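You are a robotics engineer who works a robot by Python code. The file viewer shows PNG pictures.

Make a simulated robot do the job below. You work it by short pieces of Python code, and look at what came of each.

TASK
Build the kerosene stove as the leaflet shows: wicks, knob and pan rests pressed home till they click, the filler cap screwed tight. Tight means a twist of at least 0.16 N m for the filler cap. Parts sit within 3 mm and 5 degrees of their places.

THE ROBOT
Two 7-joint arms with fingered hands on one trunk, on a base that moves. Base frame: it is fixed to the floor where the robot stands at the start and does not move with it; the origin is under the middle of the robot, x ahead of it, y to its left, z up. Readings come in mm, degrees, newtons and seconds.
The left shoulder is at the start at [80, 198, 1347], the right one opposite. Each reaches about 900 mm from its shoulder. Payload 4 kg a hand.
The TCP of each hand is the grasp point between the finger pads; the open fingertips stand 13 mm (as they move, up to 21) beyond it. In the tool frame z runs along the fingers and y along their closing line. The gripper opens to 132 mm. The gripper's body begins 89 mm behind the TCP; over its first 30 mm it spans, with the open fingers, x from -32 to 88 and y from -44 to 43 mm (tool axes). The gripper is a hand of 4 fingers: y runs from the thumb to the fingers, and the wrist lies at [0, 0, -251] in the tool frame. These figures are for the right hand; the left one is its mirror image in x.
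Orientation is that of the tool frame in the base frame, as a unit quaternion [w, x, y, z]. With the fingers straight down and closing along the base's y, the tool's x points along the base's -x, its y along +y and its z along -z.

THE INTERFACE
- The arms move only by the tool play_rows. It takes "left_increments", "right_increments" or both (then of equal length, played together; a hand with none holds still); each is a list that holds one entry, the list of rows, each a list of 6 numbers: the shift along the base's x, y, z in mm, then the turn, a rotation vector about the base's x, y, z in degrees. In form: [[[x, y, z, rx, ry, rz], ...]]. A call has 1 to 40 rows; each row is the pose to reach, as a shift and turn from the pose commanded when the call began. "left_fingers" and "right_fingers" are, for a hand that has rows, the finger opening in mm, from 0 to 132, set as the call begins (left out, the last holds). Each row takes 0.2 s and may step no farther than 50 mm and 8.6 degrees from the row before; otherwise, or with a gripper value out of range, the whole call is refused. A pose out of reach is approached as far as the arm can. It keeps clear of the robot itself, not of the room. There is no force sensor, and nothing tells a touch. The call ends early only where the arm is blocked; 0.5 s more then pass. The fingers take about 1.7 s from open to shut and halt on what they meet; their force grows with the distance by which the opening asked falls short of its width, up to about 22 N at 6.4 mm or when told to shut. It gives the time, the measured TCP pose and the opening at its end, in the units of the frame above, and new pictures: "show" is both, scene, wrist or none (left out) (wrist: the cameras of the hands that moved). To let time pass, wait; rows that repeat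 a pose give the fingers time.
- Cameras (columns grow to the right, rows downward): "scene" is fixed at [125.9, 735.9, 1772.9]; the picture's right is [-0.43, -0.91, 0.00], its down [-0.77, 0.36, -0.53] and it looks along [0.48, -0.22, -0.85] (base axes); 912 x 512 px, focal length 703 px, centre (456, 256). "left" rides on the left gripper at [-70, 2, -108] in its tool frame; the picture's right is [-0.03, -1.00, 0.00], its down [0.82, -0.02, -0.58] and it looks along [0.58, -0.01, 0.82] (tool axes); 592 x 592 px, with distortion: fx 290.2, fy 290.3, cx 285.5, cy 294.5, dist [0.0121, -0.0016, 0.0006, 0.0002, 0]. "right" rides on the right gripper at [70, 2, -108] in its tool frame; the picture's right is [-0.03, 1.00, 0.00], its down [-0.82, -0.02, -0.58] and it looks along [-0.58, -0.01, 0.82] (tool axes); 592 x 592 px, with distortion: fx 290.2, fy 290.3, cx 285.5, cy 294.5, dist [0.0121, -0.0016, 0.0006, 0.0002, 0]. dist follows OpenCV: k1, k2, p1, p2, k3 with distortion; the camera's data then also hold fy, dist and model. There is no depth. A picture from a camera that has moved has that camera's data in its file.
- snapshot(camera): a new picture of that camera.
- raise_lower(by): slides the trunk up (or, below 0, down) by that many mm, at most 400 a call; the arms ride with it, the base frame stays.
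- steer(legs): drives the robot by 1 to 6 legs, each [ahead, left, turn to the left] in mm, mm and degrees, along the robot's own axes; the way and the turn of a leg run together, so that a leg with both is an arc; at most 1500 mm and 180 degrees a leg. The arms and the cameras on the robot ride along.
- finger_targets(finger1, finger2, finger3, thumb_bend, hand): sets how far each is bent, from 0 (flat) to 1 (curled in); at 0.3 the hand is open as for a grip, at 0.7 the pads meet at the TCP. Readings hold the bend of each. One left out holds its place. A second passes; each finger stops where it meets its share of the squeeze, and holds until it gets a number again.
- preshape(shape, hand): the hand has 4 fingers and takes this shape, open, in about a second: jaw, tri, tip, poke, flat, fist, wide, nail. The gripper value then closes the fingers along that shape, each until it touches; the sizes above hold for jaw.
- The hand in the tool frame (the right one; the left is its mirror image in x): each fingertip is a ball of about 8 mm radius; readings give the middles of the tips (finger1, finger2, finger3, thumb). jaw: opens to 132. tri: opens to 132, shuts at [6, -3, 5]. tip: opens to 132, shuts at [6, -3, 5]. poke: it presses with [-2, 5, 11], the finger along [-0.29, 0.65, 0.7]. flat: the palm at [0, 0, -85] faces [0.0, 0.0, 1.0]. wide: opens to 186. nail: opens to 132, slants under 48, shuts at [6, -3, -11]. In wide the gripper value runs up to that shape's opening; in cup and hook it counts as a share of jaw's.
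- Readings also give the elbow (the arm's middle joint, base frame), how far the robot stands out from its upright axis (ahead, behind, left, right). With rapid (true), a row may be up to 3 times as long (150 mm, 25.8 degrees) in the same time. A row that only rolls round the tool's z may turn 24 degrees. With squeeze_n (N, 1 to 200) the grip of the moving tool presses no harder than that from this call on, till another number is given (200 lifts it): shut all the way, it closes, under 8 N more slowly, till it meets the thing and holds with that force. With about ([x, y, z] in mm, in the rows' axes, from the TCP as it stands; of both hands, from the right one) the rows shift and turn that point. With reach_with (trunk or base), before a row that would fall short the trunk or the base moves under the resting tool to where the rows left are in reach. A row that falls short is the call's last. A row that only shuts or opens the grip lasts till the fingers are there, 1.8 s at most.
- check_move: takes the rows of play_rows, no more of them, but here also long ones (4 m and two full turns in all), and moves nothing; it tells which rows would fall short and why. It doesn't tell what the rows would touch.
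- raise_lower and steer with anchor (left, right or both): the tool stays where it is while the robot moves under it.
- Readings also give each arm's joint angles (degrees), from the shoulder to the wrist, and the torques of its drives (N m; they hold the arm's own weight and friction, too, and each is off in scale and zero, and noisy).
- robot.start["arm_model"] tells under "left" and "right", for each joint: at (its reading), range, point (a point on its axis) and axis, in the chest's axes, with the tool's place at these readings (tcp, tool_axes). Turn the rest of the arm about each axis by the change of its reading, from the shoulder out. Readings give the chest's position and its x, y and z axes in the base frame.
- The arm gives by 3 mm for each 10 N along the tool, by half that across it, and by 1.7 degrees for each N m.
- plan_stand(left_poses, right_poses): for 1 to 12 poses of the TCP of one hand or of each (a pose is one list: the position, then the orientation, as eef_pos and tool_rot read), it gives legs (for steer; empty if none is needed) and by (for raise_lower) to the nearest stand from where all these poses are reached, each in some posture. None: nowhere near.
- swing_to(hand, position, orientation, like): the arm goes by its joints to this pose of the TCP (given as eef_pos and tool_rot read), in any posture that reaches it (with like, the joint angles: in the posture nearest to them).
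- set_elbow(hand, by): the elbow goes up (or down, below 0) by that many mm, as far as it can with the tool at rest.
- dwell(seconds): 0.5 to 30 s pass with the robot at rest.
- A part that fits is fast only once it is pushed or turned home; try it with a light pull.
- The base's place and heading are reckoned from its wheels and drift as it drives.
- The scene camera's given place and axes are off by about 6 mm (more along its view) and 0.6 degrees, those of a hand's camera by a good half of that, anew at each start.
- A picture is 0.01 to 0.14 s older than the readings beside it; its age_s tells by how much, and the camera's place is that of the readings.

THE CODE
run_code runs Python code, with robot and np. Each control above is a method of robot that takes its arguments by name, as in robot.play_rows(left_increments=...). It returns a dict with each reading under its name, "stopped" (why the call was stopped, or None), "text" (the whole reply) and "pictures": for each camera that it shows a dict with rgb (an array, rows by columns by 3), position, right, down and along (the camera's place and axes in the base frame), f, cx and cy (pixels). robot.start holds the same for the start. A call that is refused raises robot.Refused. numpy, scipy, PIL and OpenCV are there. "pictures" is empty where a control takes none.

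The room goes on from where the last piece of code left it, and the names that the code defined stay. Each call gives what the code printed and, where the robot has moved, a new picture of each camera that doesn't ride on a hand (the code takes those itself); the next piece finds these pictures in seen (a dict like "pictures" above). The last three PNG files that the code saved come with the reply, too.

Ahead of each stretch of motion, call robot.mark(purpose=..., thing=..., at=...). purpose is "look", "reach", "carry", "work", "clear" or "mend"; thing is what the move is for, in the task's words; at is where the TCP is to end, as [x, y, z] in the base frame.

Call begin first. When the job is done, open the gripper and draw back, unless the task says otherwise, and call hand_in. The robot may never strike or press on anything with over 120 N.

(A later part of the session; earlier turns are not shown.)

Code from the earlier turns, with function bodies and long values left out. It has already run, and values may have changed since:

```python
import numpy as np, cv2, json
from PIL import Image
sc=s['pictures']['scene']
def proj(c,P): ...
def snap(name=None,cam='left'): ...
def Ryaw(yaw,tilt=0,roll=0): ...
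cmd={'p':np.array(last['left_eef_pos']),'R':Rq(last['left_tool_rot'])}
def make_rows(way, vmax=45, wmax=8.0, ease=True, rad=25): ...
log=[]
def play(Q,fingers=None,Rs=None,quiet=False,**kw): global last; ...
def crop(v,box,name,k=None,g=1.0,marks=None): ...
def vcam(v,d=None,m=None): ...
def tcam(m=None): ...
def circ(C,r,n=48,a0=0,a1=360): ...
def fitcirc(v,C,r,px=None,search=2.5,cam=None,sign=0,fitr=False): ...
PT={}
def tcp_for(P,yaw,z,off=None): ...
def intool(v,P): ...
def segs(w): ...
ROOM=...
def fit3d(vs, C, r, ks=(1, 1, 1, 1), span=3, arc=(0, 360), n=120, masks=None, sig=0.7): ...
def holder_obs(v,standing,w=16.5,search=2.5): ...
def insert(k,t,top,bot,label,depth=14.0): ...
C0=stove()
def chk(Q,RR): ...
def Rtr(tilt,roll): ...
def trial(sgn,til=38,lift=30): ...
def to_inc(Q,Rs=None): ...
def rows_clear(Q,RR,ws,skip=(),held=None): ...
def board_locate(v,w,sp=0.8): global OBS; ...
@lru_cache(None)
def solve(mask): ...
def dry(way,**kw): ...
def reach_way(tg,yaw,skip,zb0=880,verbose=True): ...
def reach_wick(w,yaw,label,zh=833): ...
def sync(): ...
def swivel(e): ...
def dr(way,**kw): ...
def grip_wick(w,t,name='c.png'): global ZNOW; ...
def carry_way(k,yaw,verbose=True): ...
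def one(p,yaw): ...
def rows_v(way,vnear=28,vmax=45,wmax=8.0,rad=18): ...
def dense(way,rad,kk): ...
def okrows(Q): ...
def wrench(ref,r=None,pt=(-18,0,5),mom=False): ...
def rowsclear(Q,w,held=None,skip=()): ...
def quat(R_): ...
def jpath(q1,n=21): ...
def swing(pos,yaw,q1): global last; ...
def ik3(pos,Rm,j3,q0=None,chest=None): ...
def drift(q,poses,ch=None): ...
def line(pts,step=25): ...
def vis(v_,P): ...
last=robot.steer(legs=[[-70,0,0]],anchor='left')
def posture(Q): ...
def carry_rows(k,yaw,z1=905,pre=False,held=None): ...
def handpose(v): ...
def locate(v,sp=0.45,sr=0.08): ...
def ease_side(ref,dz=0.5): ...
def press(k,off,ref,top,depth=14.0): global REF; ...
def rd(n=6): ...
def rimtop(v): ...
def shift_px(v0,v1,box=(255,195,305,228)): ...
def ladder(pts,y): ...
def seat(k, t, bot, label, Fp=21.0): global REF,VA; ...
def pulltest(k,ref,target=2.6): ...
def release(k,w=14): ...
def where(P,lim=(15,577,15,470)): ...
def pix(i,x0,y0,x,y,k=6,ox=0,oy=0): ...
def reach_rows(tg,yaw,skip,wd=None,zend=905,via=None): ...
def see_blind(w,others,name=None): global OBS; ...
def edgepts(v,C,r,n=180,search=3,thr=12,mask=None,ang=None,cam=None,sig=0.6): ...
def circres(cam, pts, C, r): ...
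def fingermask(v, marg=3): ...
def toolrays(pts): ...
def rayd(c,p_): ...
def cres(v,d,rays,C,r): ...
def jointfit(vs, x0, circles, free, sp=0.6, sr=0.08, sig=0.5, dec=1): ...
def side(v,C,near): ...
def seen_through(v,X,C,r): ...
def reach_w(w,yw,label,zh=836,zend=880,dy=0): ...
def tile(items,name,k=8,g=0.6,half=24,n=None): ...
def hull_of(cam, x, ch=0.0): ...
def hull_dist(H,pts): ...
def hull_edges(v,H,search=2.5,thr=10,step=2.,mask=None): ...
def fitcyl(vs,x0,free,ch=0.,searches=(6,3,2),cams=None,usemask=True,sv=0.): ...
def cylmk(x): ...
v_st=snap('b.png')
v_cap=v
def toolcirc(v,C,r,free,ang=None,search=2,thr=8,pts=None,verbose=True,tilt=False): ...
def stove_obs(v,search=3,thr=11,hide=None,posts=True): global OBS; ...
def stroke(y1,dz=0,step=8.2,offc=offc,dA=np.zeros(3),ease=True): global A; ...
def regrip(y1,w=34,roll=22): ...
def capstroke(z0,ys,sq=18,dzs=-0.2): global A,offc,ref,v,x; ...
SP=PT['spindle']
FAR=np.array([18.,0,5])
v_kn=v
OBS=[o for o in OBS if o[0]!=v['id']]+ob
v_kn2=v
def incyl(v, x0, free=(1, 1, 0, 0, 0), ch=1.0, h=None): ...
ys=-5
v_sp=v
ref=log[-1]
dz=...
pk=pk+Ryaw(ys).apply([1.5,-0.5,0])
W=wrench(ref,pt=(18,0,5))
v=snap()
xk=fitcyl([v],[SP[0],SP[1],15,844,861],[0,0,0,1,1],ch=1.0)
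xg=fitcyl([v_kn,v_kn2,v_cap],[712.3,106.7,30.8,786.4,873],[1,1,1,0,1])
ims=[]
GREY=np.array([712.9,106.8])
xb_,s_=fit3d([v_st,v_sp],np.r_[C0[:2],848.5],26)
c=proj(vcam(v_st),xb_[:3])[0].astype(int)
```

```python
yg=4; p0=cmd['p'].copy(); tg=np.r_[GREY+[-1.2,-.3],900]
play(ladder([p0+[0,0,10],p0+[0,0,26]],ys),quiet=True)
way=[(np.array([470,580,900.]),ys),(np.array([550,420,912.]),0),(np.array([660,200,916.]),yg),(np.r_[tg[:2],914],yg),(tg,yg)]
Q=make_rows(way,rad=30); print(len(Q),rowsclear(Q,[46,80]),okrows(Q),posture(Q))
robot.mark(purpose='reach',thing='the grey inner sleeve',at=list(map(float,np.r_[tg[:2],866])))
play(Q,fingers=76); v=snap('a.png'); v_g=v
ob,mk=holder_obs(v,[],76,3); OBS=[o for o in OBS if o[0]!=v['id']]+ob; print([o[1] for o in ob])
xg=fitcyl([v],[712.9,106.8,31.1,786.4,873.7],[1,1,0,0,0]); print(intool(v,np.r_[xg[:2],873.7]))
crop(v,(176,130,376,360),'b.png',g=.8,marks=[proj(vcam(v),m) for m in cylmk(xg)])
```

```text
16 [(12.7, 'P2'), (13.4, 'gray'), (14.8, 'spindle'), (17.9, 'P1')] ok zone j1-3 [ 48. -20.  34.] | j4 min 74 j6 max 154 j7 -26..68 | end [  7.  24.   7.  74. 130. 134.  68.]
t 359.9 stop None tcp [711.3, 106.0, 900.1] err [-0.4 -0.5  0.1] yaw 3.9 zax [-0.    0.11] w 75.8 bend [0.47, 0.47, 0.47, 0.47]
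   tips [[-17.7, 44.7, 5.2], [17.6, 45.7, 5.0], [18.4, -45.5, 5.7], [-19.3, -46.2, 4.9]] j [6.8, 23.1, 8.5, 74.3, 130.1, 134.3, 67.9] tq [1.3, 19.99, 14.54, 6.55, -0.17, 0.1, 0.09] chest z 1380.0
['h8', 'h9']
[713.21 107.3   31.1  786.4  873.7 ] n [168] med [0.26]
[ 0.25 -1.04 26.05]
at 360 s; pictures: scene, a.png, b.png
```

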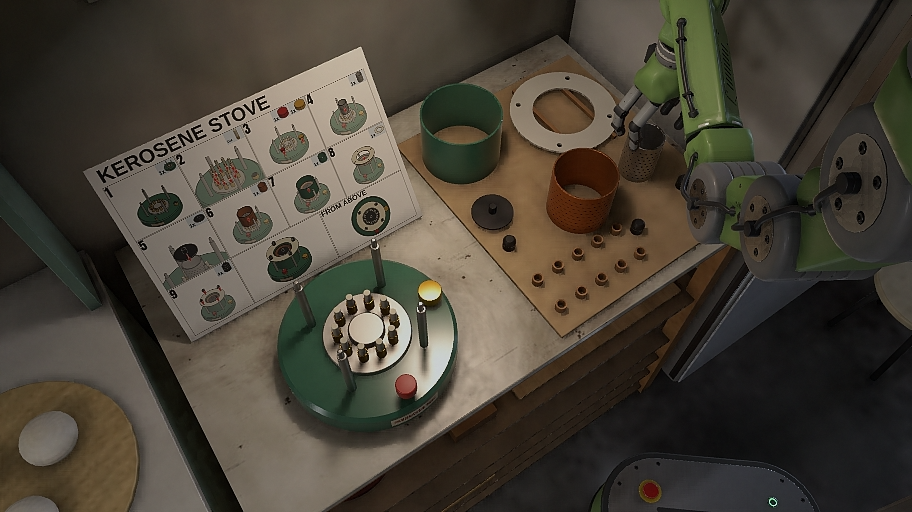

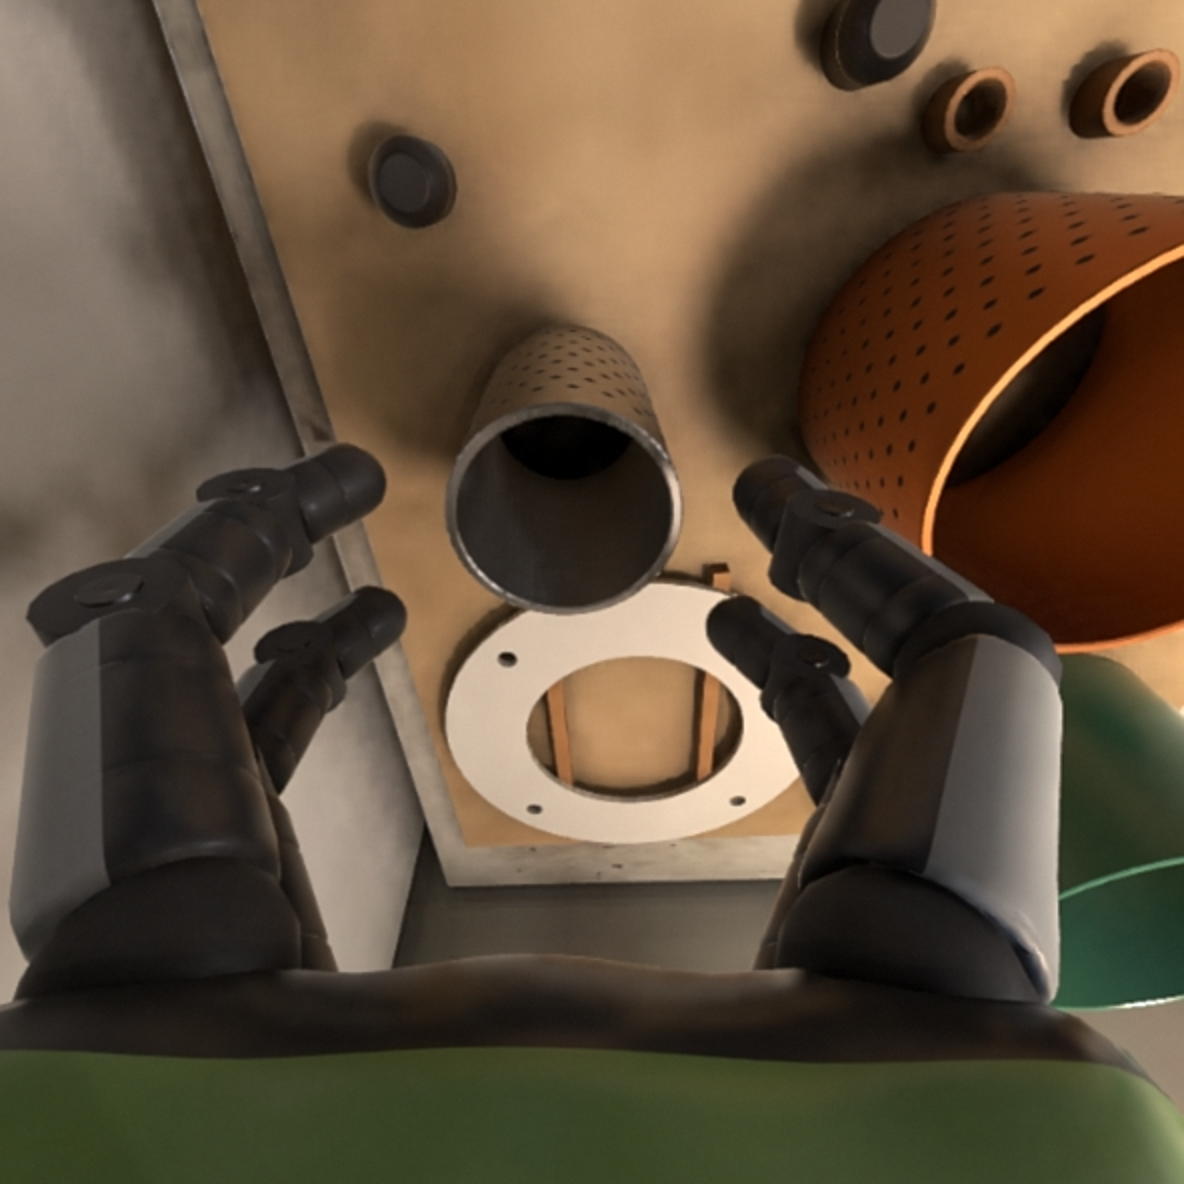

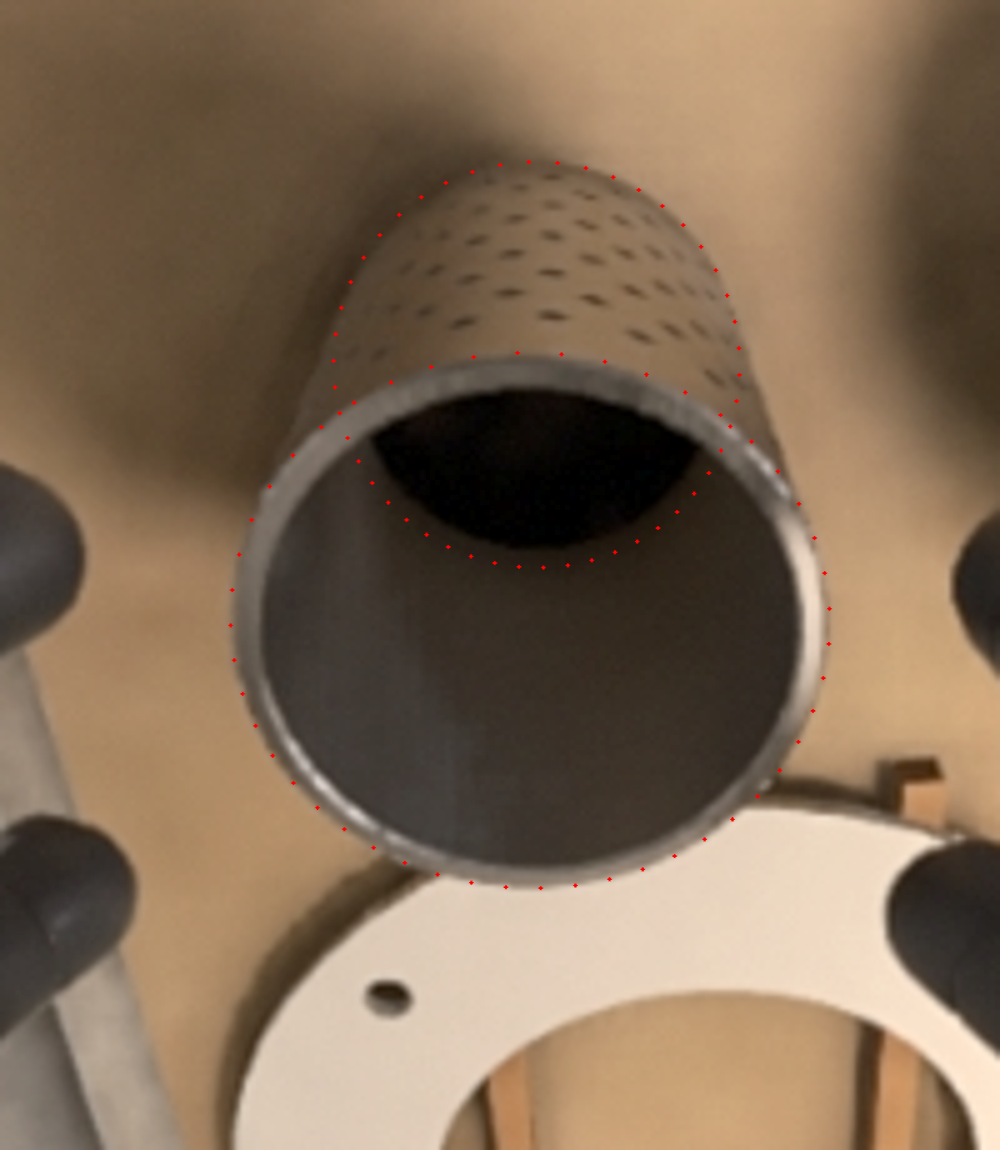

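```python
p=cmd['p']+Ryaw(yg).apply([0.1,-1.0,0])
play(ladder([p+[0,0,-12],p+[0,0,-27],p+[0,0,-34],p+[0,0,-36]],yg),fingers=66,quiet=True); ref=log[-1]
v_g2=snap(); x0_,E=toolcirc(v_g2,[0.2,0,-10],28.1,[1,1,1,0],search=3)
play(ladder([cmd['p']],yg),fingers=30,squeeze_n=12); print(wrench(ref,pt=(0,0,5)))
v=snap(); x1_,E=toolcirc(v,x0_[:3],28.1,[1,1,1,0],search=3)
crop(v,(156,130,406,420),'b.png',g=.8,marks=[E])
```

```text
[  0.06   0.1  -10.26  28.1    0.     0.  ] n 154 med 0.19
t 362.1 stop None tcp [712.6, 107.0, 862.4] err [ 0.87 -0.5  -1.6 ] yaw 4.0 zax [-0.    0.11] w 47.0 bend [0.56, 0.56, 0.57, 0.56]
   tips [[-18.0, 31.3, 5.2], [18.4, 30.9, 5.2], [17.7, -30.5, 5.6], [-19.2, -30.5, 4.7]] j [6.9, 24.4, 4.3, 71.3, 136.6, 124.2, 74.3] tq [1.15, 19.17, 14.4, 6.97, -0.17, 0.09, 0.06] chest z 1380.0
[-0.48 -0.69 -0.22]
[ -0.21   0.29 -11.12  28.1    0.     0.  ] n 158 med 0.16
at 362 s; pictures: scene, b.png
```

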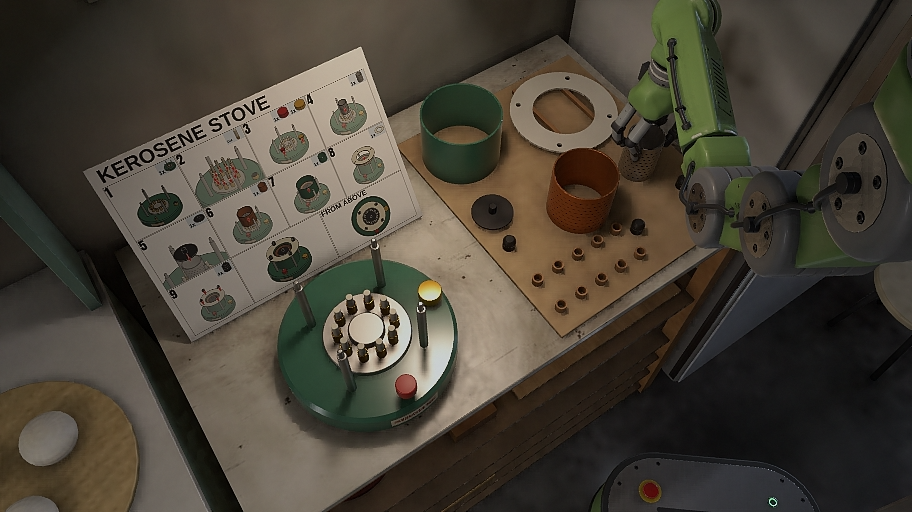

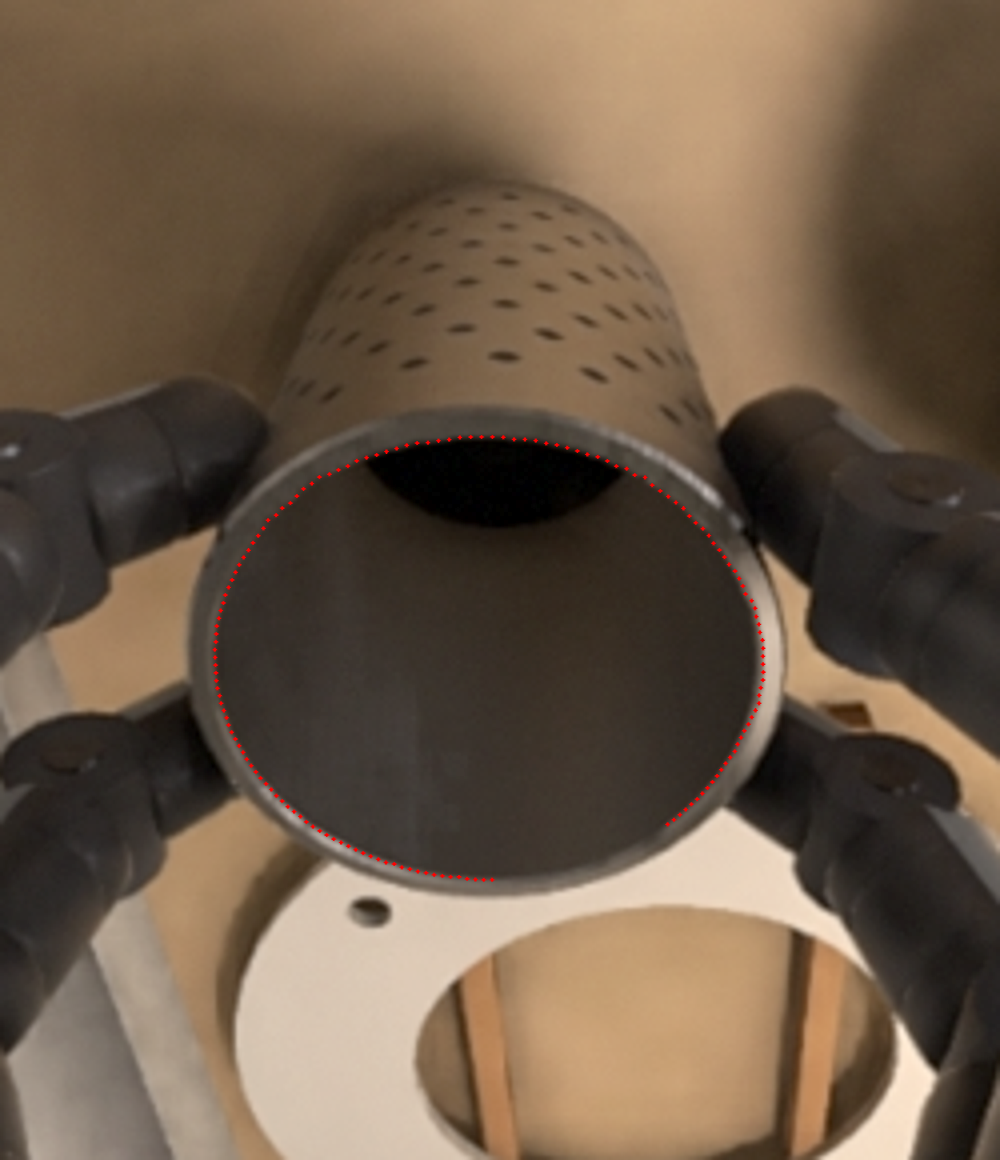

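```python
ROOM.pop('gray',None)
def heldcyl(r,z0,z1,c=(0,0),n=36): return np.array([[c[0]+(r-1)*np.cos(a),c[1]+(r-1)*np.sin(a),z_,1] for a in np.linspace(0,2*np.pi,n,endpoint=False) for z_ in np.linspace(z0+1,z1-1,5)])
hg=heldcyl(31.1,-11,77); p0=cmd['p'].copy(); tg=np.r_[C0[:2]+[-1.2,0],966]
way=[(np.r_[p0[:2],935],yg),(np.array([712,150,980.]),yg),(np.array([700,330,980.]),yg),(np.array([630,500,970.]),yg),(np.array([600,610,968.]),yg),(tg,yg)]
Q=make_rows(way,rad=30,vmax=40); print(len(Q),rowsclear(Q,[47],held=hg),okrows(Q),posture(np.vstack([Q,np.r_[tg[:2],912,yg]])))
```

```text
19 [(10.8, 'U7'), (10.8, 'U8'), (10.9, 'U6'), (11.3, 'U9')] ok zone j1-3 [50. -5. 49.] | j4 min 62 j6 max 166 j7 -12..71 | end [ 78.  16.  25.  65. 130. 134.  -3.]
at 362 s; pictures: scene
```

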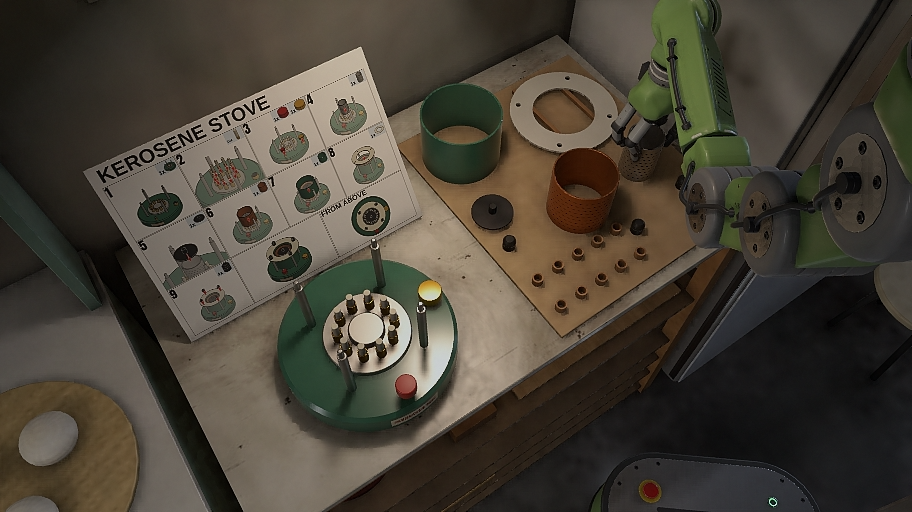

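```python
way=[(np.r_[p0[:2]+[2,0],925],yg),(np.array([728,150,974.]),yg),(np.array([735,320,974.]),yg),(np.array([650,490,964.]),yg),(np.array([602,600,966.]),yg),(tg,yg)]
Q=make_rows(way,rad=30,vmax=40); print(len(Q),rowsclear(Q,[47],held=hg,skip=['U%d'%k for k in range(10)]),okrows(Q),posture(np.vstack([Q,np.r_[tg[:2],912,yg]])))
robot.mark(purpose='carry',thing='the grey inner sleeve',at=list(map(float,np.r_[tg[:2],913])))
play(Q); ref=log[-1]; v=snap('a.png'); v_g3=v
xt,E=toolcirc(v,x1_[:3],28.1,[1,1,1,0],search=3); xb,E2=toolcirc(v,[0,0,xt[2]+87.3],31.1,[1,1,0,0],ang=[(115,245)],search=3)
hide=np.zeros((592,592),np.uint8); cv2.fillConvexPoly(hide,np.int32(hull_of(tcam(),[xt[0],xt[1],33,xb[2],xt[2]])),1)
mk=stove_obs(v,hide=hide); locate(v); print('centre in tool',intool(v,np.r_[C0[:2],848]))
crop(v,(176,90,376,290),'b.png',g=.8,marks=mk+[E,E2])
```

```text
19 [(11.5, 'orange'), (19.8, 'P3'), (22.5, 'P2'), (34.7, 'P0')] ok zone j1-3 [50.  2. 41.] | j4 min 64 j6 max 160 j7 -13..71 | end [ 78.  17.  23.  67. 130. 135.  -4.]
t 366.9 stop None tcp [594.9, 661.3, 964.5] err [-0.01  2.02 -1.5 ] yaw 4.0 zax [-0.    0.11] w 47.0 bend [0.56, 0.56, 0.57, 0.56]
   tips [[-18.0, 31.3, 5.2], [18.4, 30.9, 5.2], [17.7, -30.5, 5.6], [-19.2, -30.5, 4.7]] j [77.7, 13.4, 35.5, 63.5, 120.6, 147.2, -12.6] tq [0.83, 18.47, 16.38, 7.15, -0.18, 0.1, 0.12] chest z 1380.9
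[ -0.48   0.59 -12.04  28.1    0.     0.  ] n 178 med 0.60
[ 0.64  0.27 75.26 31.1   0.    0.  ] n 54 med 0.27
locate [-0.62 -0.91 -0.05 -0.03  0.02  0.01] [('T5', [-0.2, -0.1]), ('T6', [-0.3, -0.2])] pose-cmd [ 1.87  0.27 -1.79]
centre in tool [ -0.63   0.32 116.21]
at 367 s; pictures: scene, a.png, b.png
```

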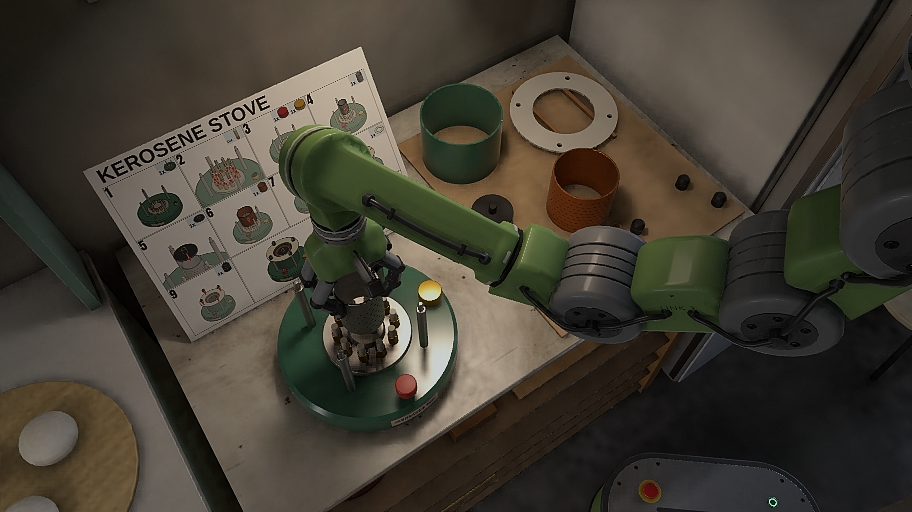

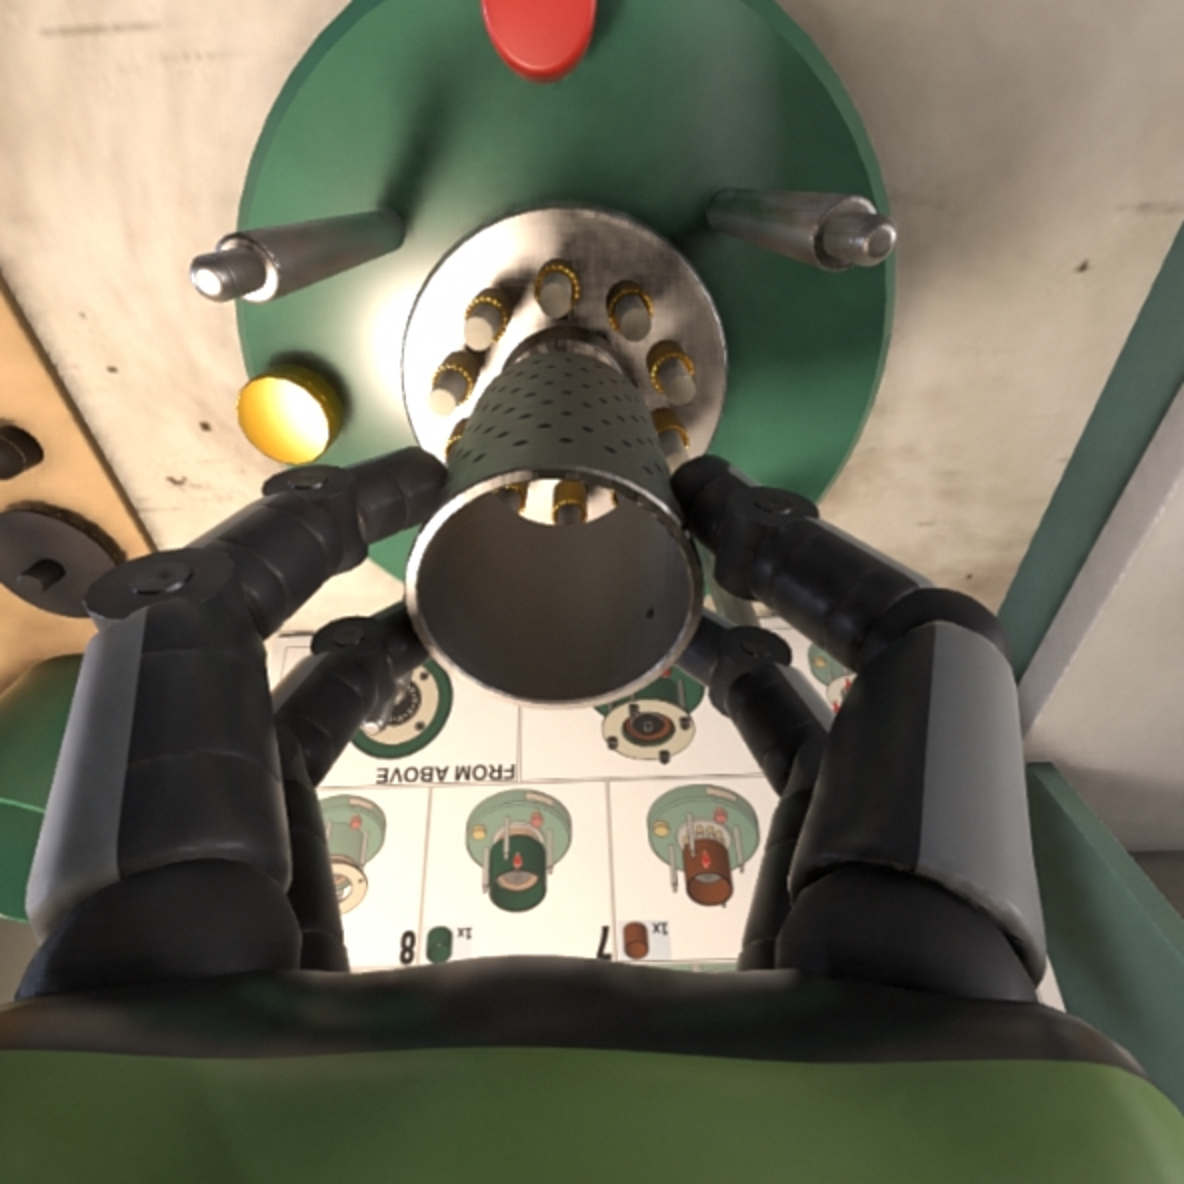

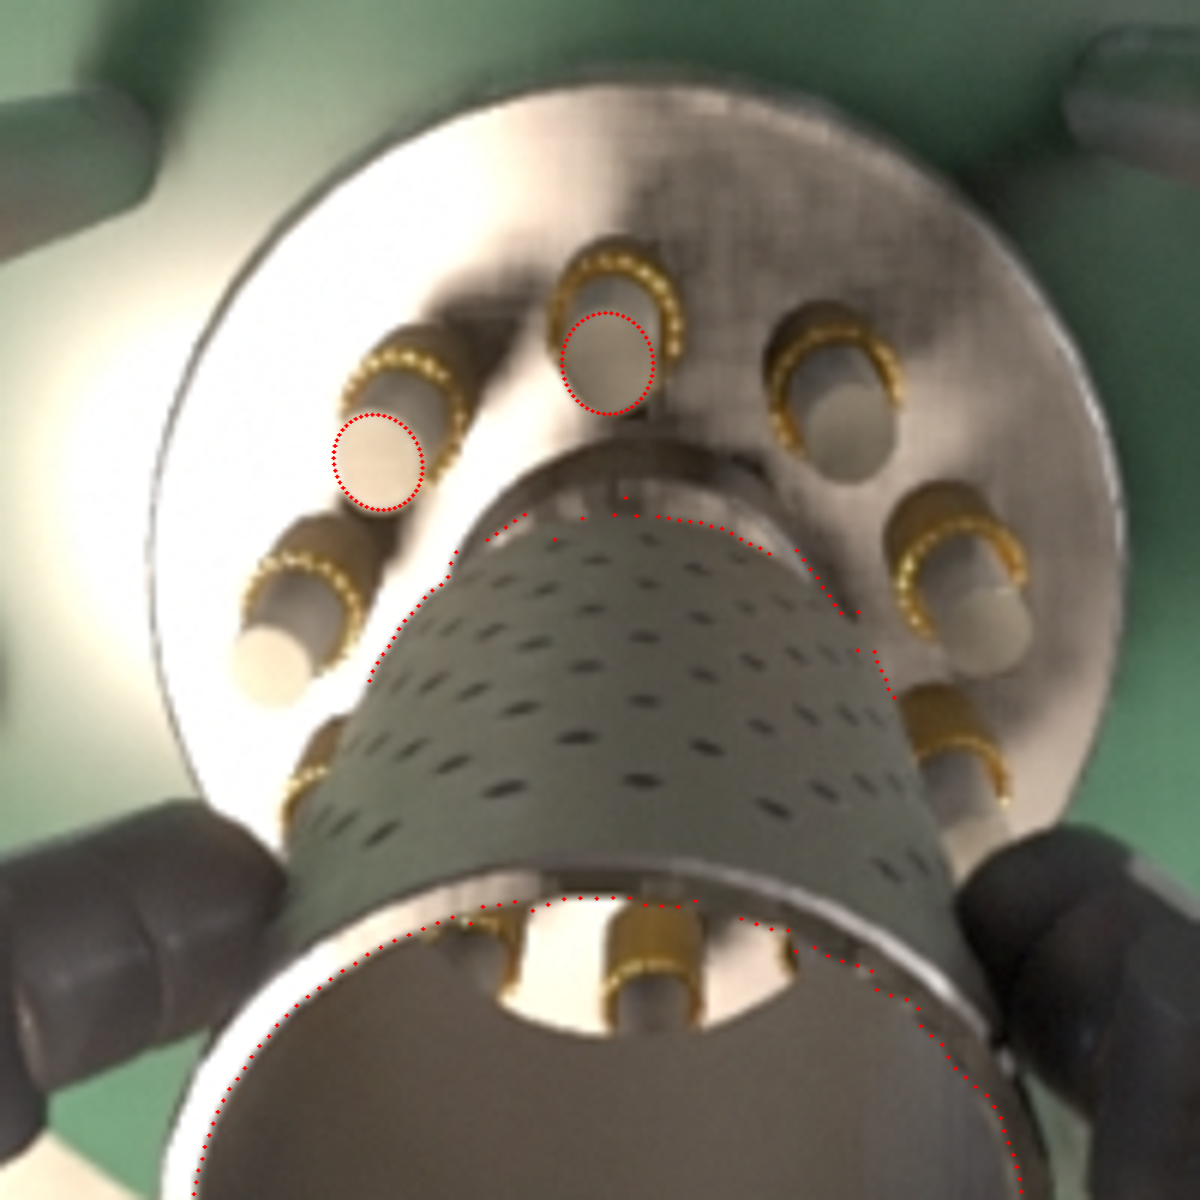

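```python
xi,E=toolcirc(v,[0.3,0.3,76],28.1,[1,1,0,0],ang=[(-45,45)],search=3)
p=cmd['p']+Ryaw(yg).apply([-1.0,0,0])
play(ladder([p+[0,0,-6],p+[0,0,-18],p+[0,0,-30],p+[0,0,-37]],yg),quiet=True); print(last['left_eef_pos'],wrench(ref,pt=(0,0,76))); ref=log[-1]
for dz in [-43,-48,-51.5,-53.5,-55.5]:
    play(ladder([p+[0,0,dz]],yg),quiet=True); W=wrench(ref,pt=(0,0,76))
    print(dz,last['left_eef_pos'],W)
    if W[2]>2.5 or np.hypot(W[0],W[1])>2.5: break
v=snap('a.png'); xt,E=toolcirc(v,x1_[:3],28.1,[1,1,1,0],search=3); xb,E2=toolcirc(v,[0,0,xt[2]+87.3],31.1,[1,1,0,0],ang=[(115,245)],search=3)
mk=stove_obs(v,hide=hide); locate(v); print('centre in tool',intool(v,np.r_[C0[:2],837]))
crop(v,(176,90,376,290),'b.png',g=.8,marks=mk+[E,E2])
```

```text
[ 0.97  0.62 76.   28.1   0.    0.  ] n 35 med 0.12
[592.9, 658.0, 928.2] [ 1.32 -0.72  2.1 ]
-43 [593.5, 659.1, 921.9] [ 0.02 -0.03  0.55]
-48 [594.6, 659.3, 917.6] [-0.49  0.62  0.17]
-51.5 [593.7, 659.2, 913.9] [-1.    1.04 -0.6 ]
-53.5 [595.3, 659.8, 912.3] [-0.66  0.62  2.61]
[ -0.23   0.38 -11.87  28.1    0.     0.  ] n 177 med 0.43
[ 0.59  0.31 75.43 31.1   0.    0.  ] n 50 med 0.20
locate [-1.05 -0.63 -0.12 -0.01  0.01 -0.  ] [('T6', [-0.3, -0.4])] pose-cmd [ 2.01 -0.43 -0.61]
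centre in tool [ 0.12 -0.39 74.89]
at 370 s; pictures: scene, a.png, b.png
```

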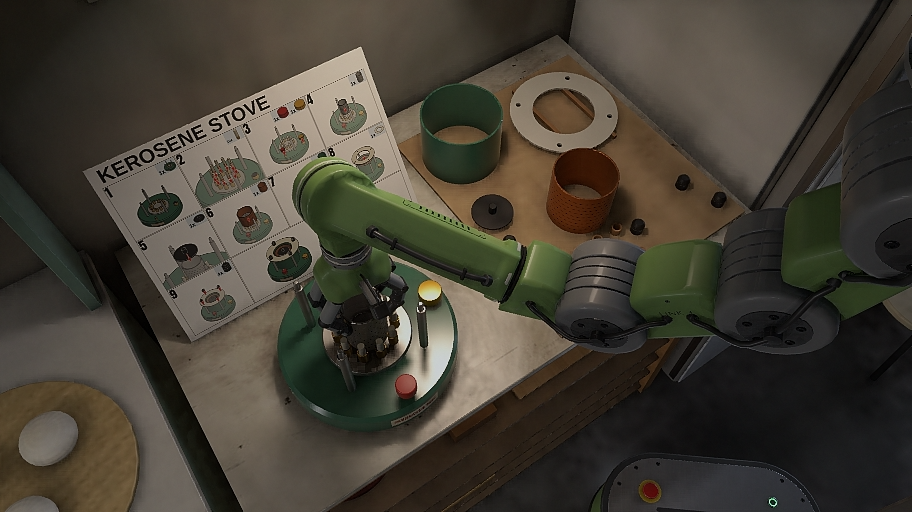

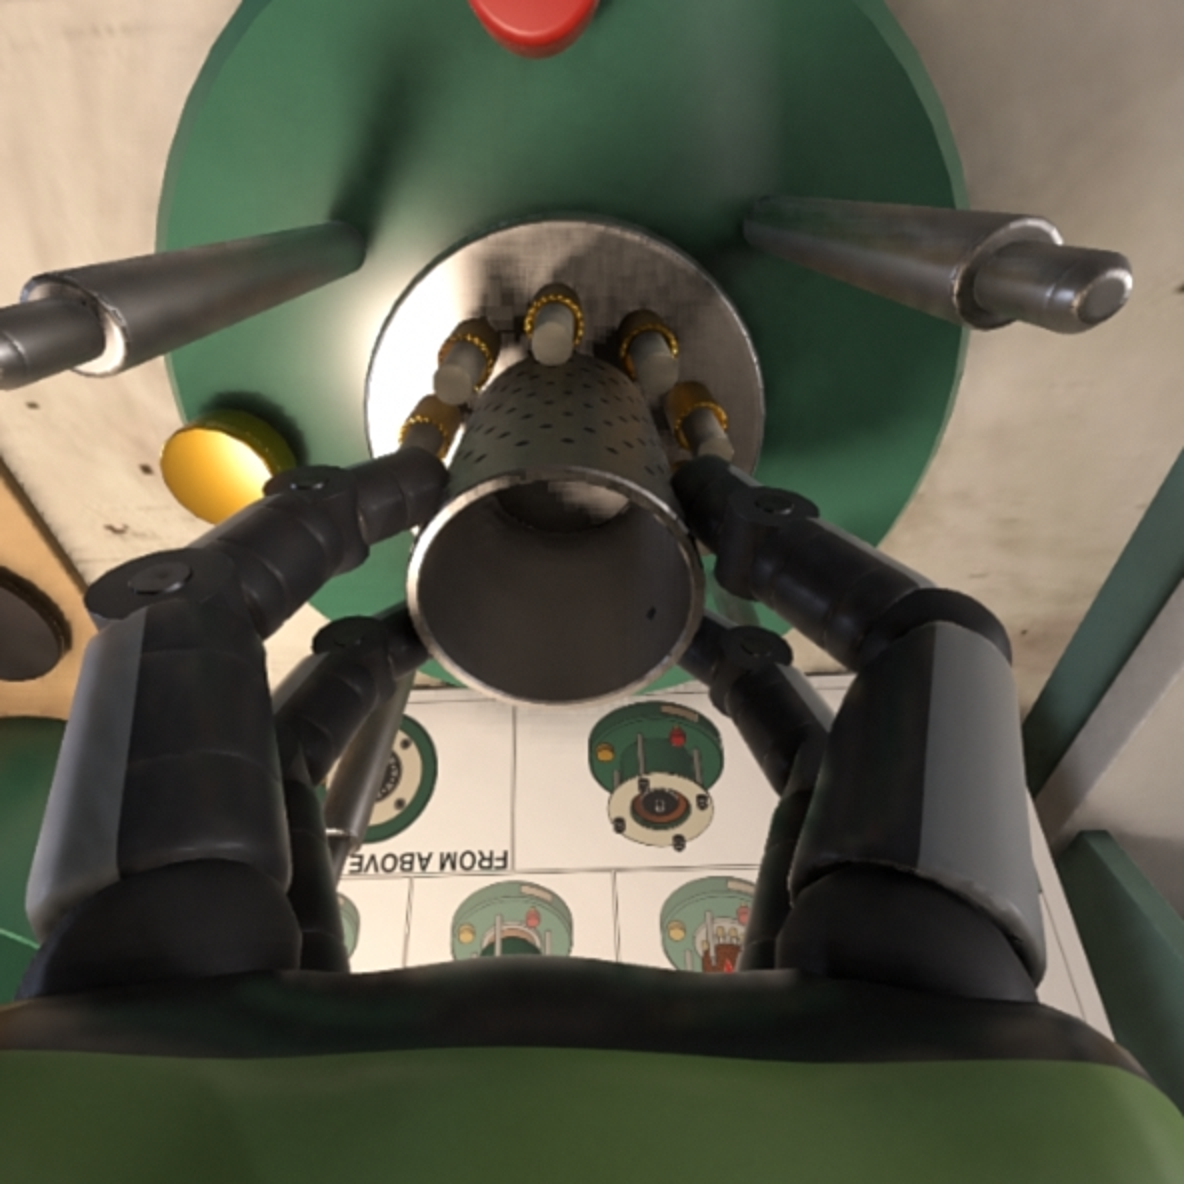

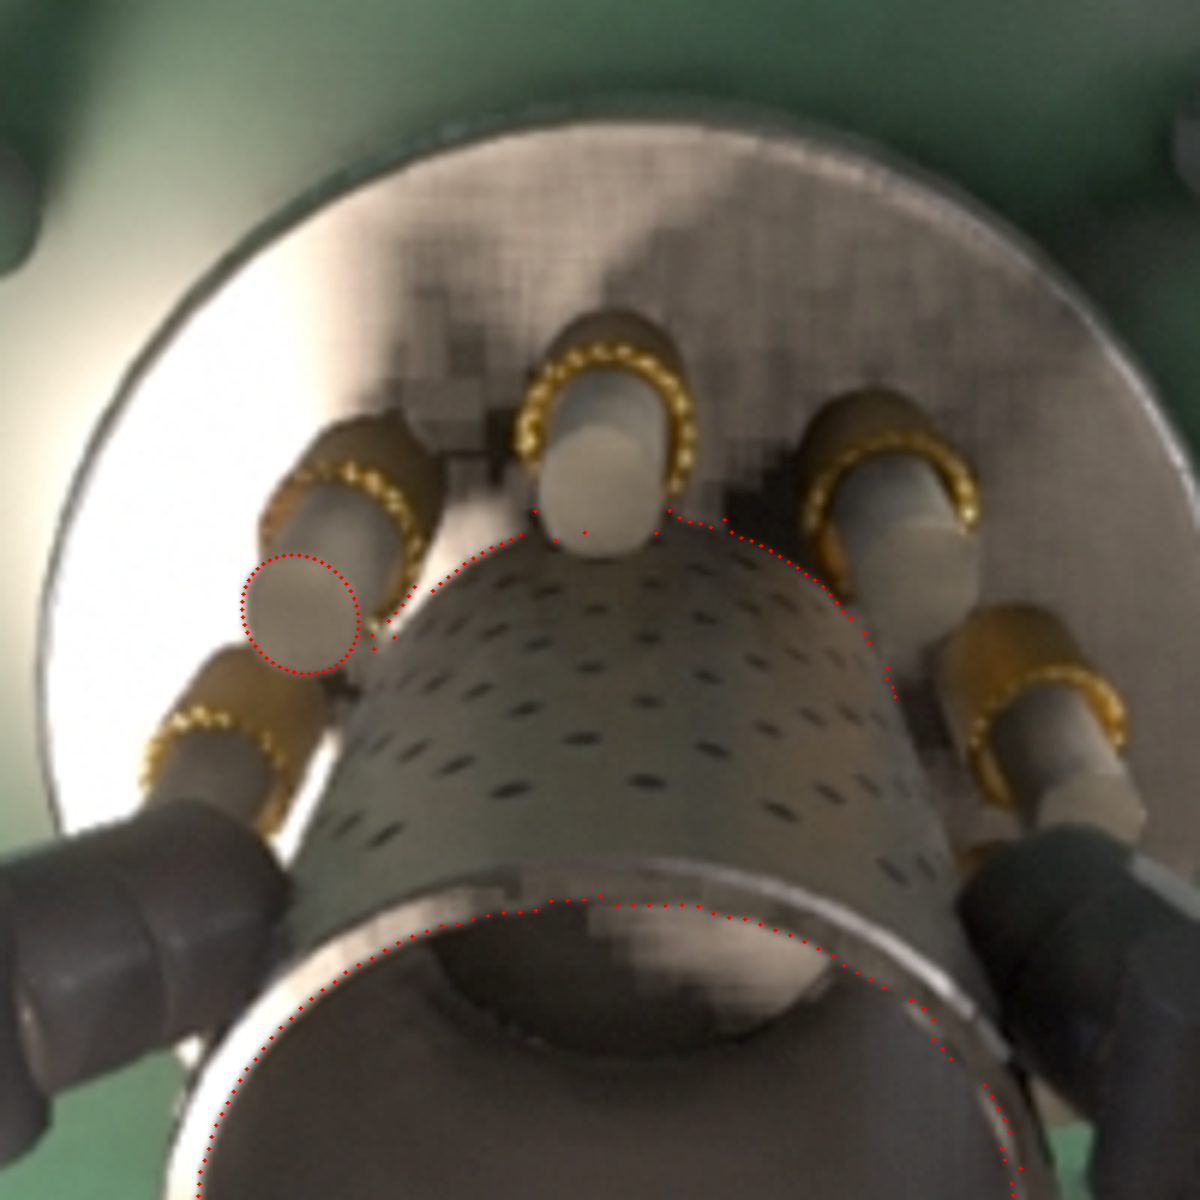

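```python
v_g4=v
robot.mark(purpose='clear',thing='the grey inner sleeve',at=list(map(float,cmd['p']+[0,0,60])))
play(ladder([cmd['p']+[0,0,.5]],yg),fingers=64,quiet=True)
v=snap(); v_g5=v; xt,E=toolcirc(v,x1_[:3],28.1,[1,1,1,0],search=3)
ROOM['sleeve']=(C0,31.2,924.5)
w_=where(np.array([731.5,382,800])); print(w_)
```

```text
[  0.55   0.06 -11.72  28.1    0.     0.  ] n 173 med 0.37
[(0, [218, 67], 317), (1, [216, 66], 319), (31, [101, 340], 230), (68, [554, 244], 215), (69, [566, 250], 209), (70, [568, 248], 210), (80, [442, 272], 264), (139, [286, 439], 302), (140, [284, 450], 297), (141, [284, 450], 296), (142, [284, 450], 296), (160, [39, 346], 292), (162, [31, 351], 288), (164, [17, 336], 286), (170, [39, 308], 301)]
at 372 s; pictures: scene
```

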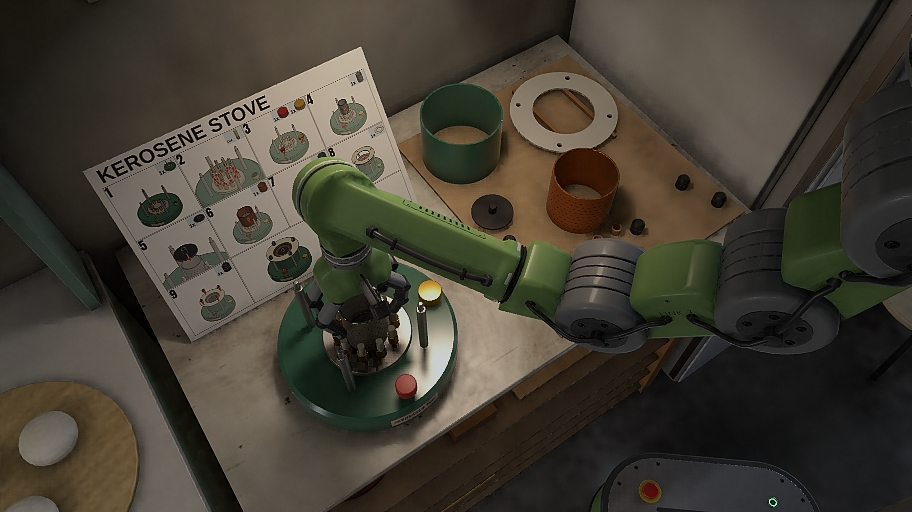

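```python
DISC=np.array([731.8,381.8,815]); yd=4; p0=cmd['p'].copy(); tg=tcp_for(DISC,yd,845,FAR)+[-1.2,0,0]
play(ladder([p0+[0,0,10],p0+[0,0,26],p0+[0,0,38]],yg),quiet=True)
way=[(np.array([600,600,952.]),yg),(np.array([625,520,945.]),yd),(np.r_[tg[:2],885],yd),(tg,yd)]
Q=make_rows(way,rad=35); print(len(Q),rowsclear(Q,[64,28]),okrows(Q),posture(Q))
robot.mark(purpose='reach',thing='the flame spreader',at=list(map(float,np.r_[tg[:2],815])))
play(Q,fingers=28); v=snap('a.png'); v_d=v
ob,mk=holder_obs(v,[],28,3); OBS=[o for o in OBS if o[0]!=v['id']]+ob
c,rr,P,scv=fitcirc(v,PT['rest0'],6.8,search=4); print(scv); 
if scv>7: OBS.append((v['id'],'rest0',c,.5))
locate(v)
crop(v,(196,190,356,360),'b.png',g=.55)
```

```text
10 [(13.1, 'sleeve'), (19.2, 'P3'), (20.5, 'P2'), (20.7, 'orange')] ok zone j1-3 [51.  4. 28.] | j4 min 67 j6 max 152 j7 -10..42 | end [ 40.  14.  12.  73. 137. 123.  42.]
t 375.0 stop None tcp [711.7, 380.0, 843.5] err [-0.94 -0.54 -1.5 ] yaw 4.0 zax [-0.12  0.11] w 28.4 bend [0.62, 0.62, 0.62, 0.61]
   tips [[-18.1, 22.5, 5.5], [17.8, 21.8, 5.6], [18.1, -21.7, 5.5], [-18.1, -21.2, 4.8]] j [40.2, 13.6, 12.8, 72.7, 137.4, 123.1, 41.7] tq [1.17, 16.54, 13.83, 6.88, -0.07, 0.0, 0.14] chest z 1381.3
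7.1363072421981535
locate [-1.66 -0.21 -0.15 -0.    0.01  0.01] [('rest0', [-0.1, -0.5])] pose-cmd [-0.21 -0.92 -1.23]
at 375 s; pictures: scene, a.png, b.png
```

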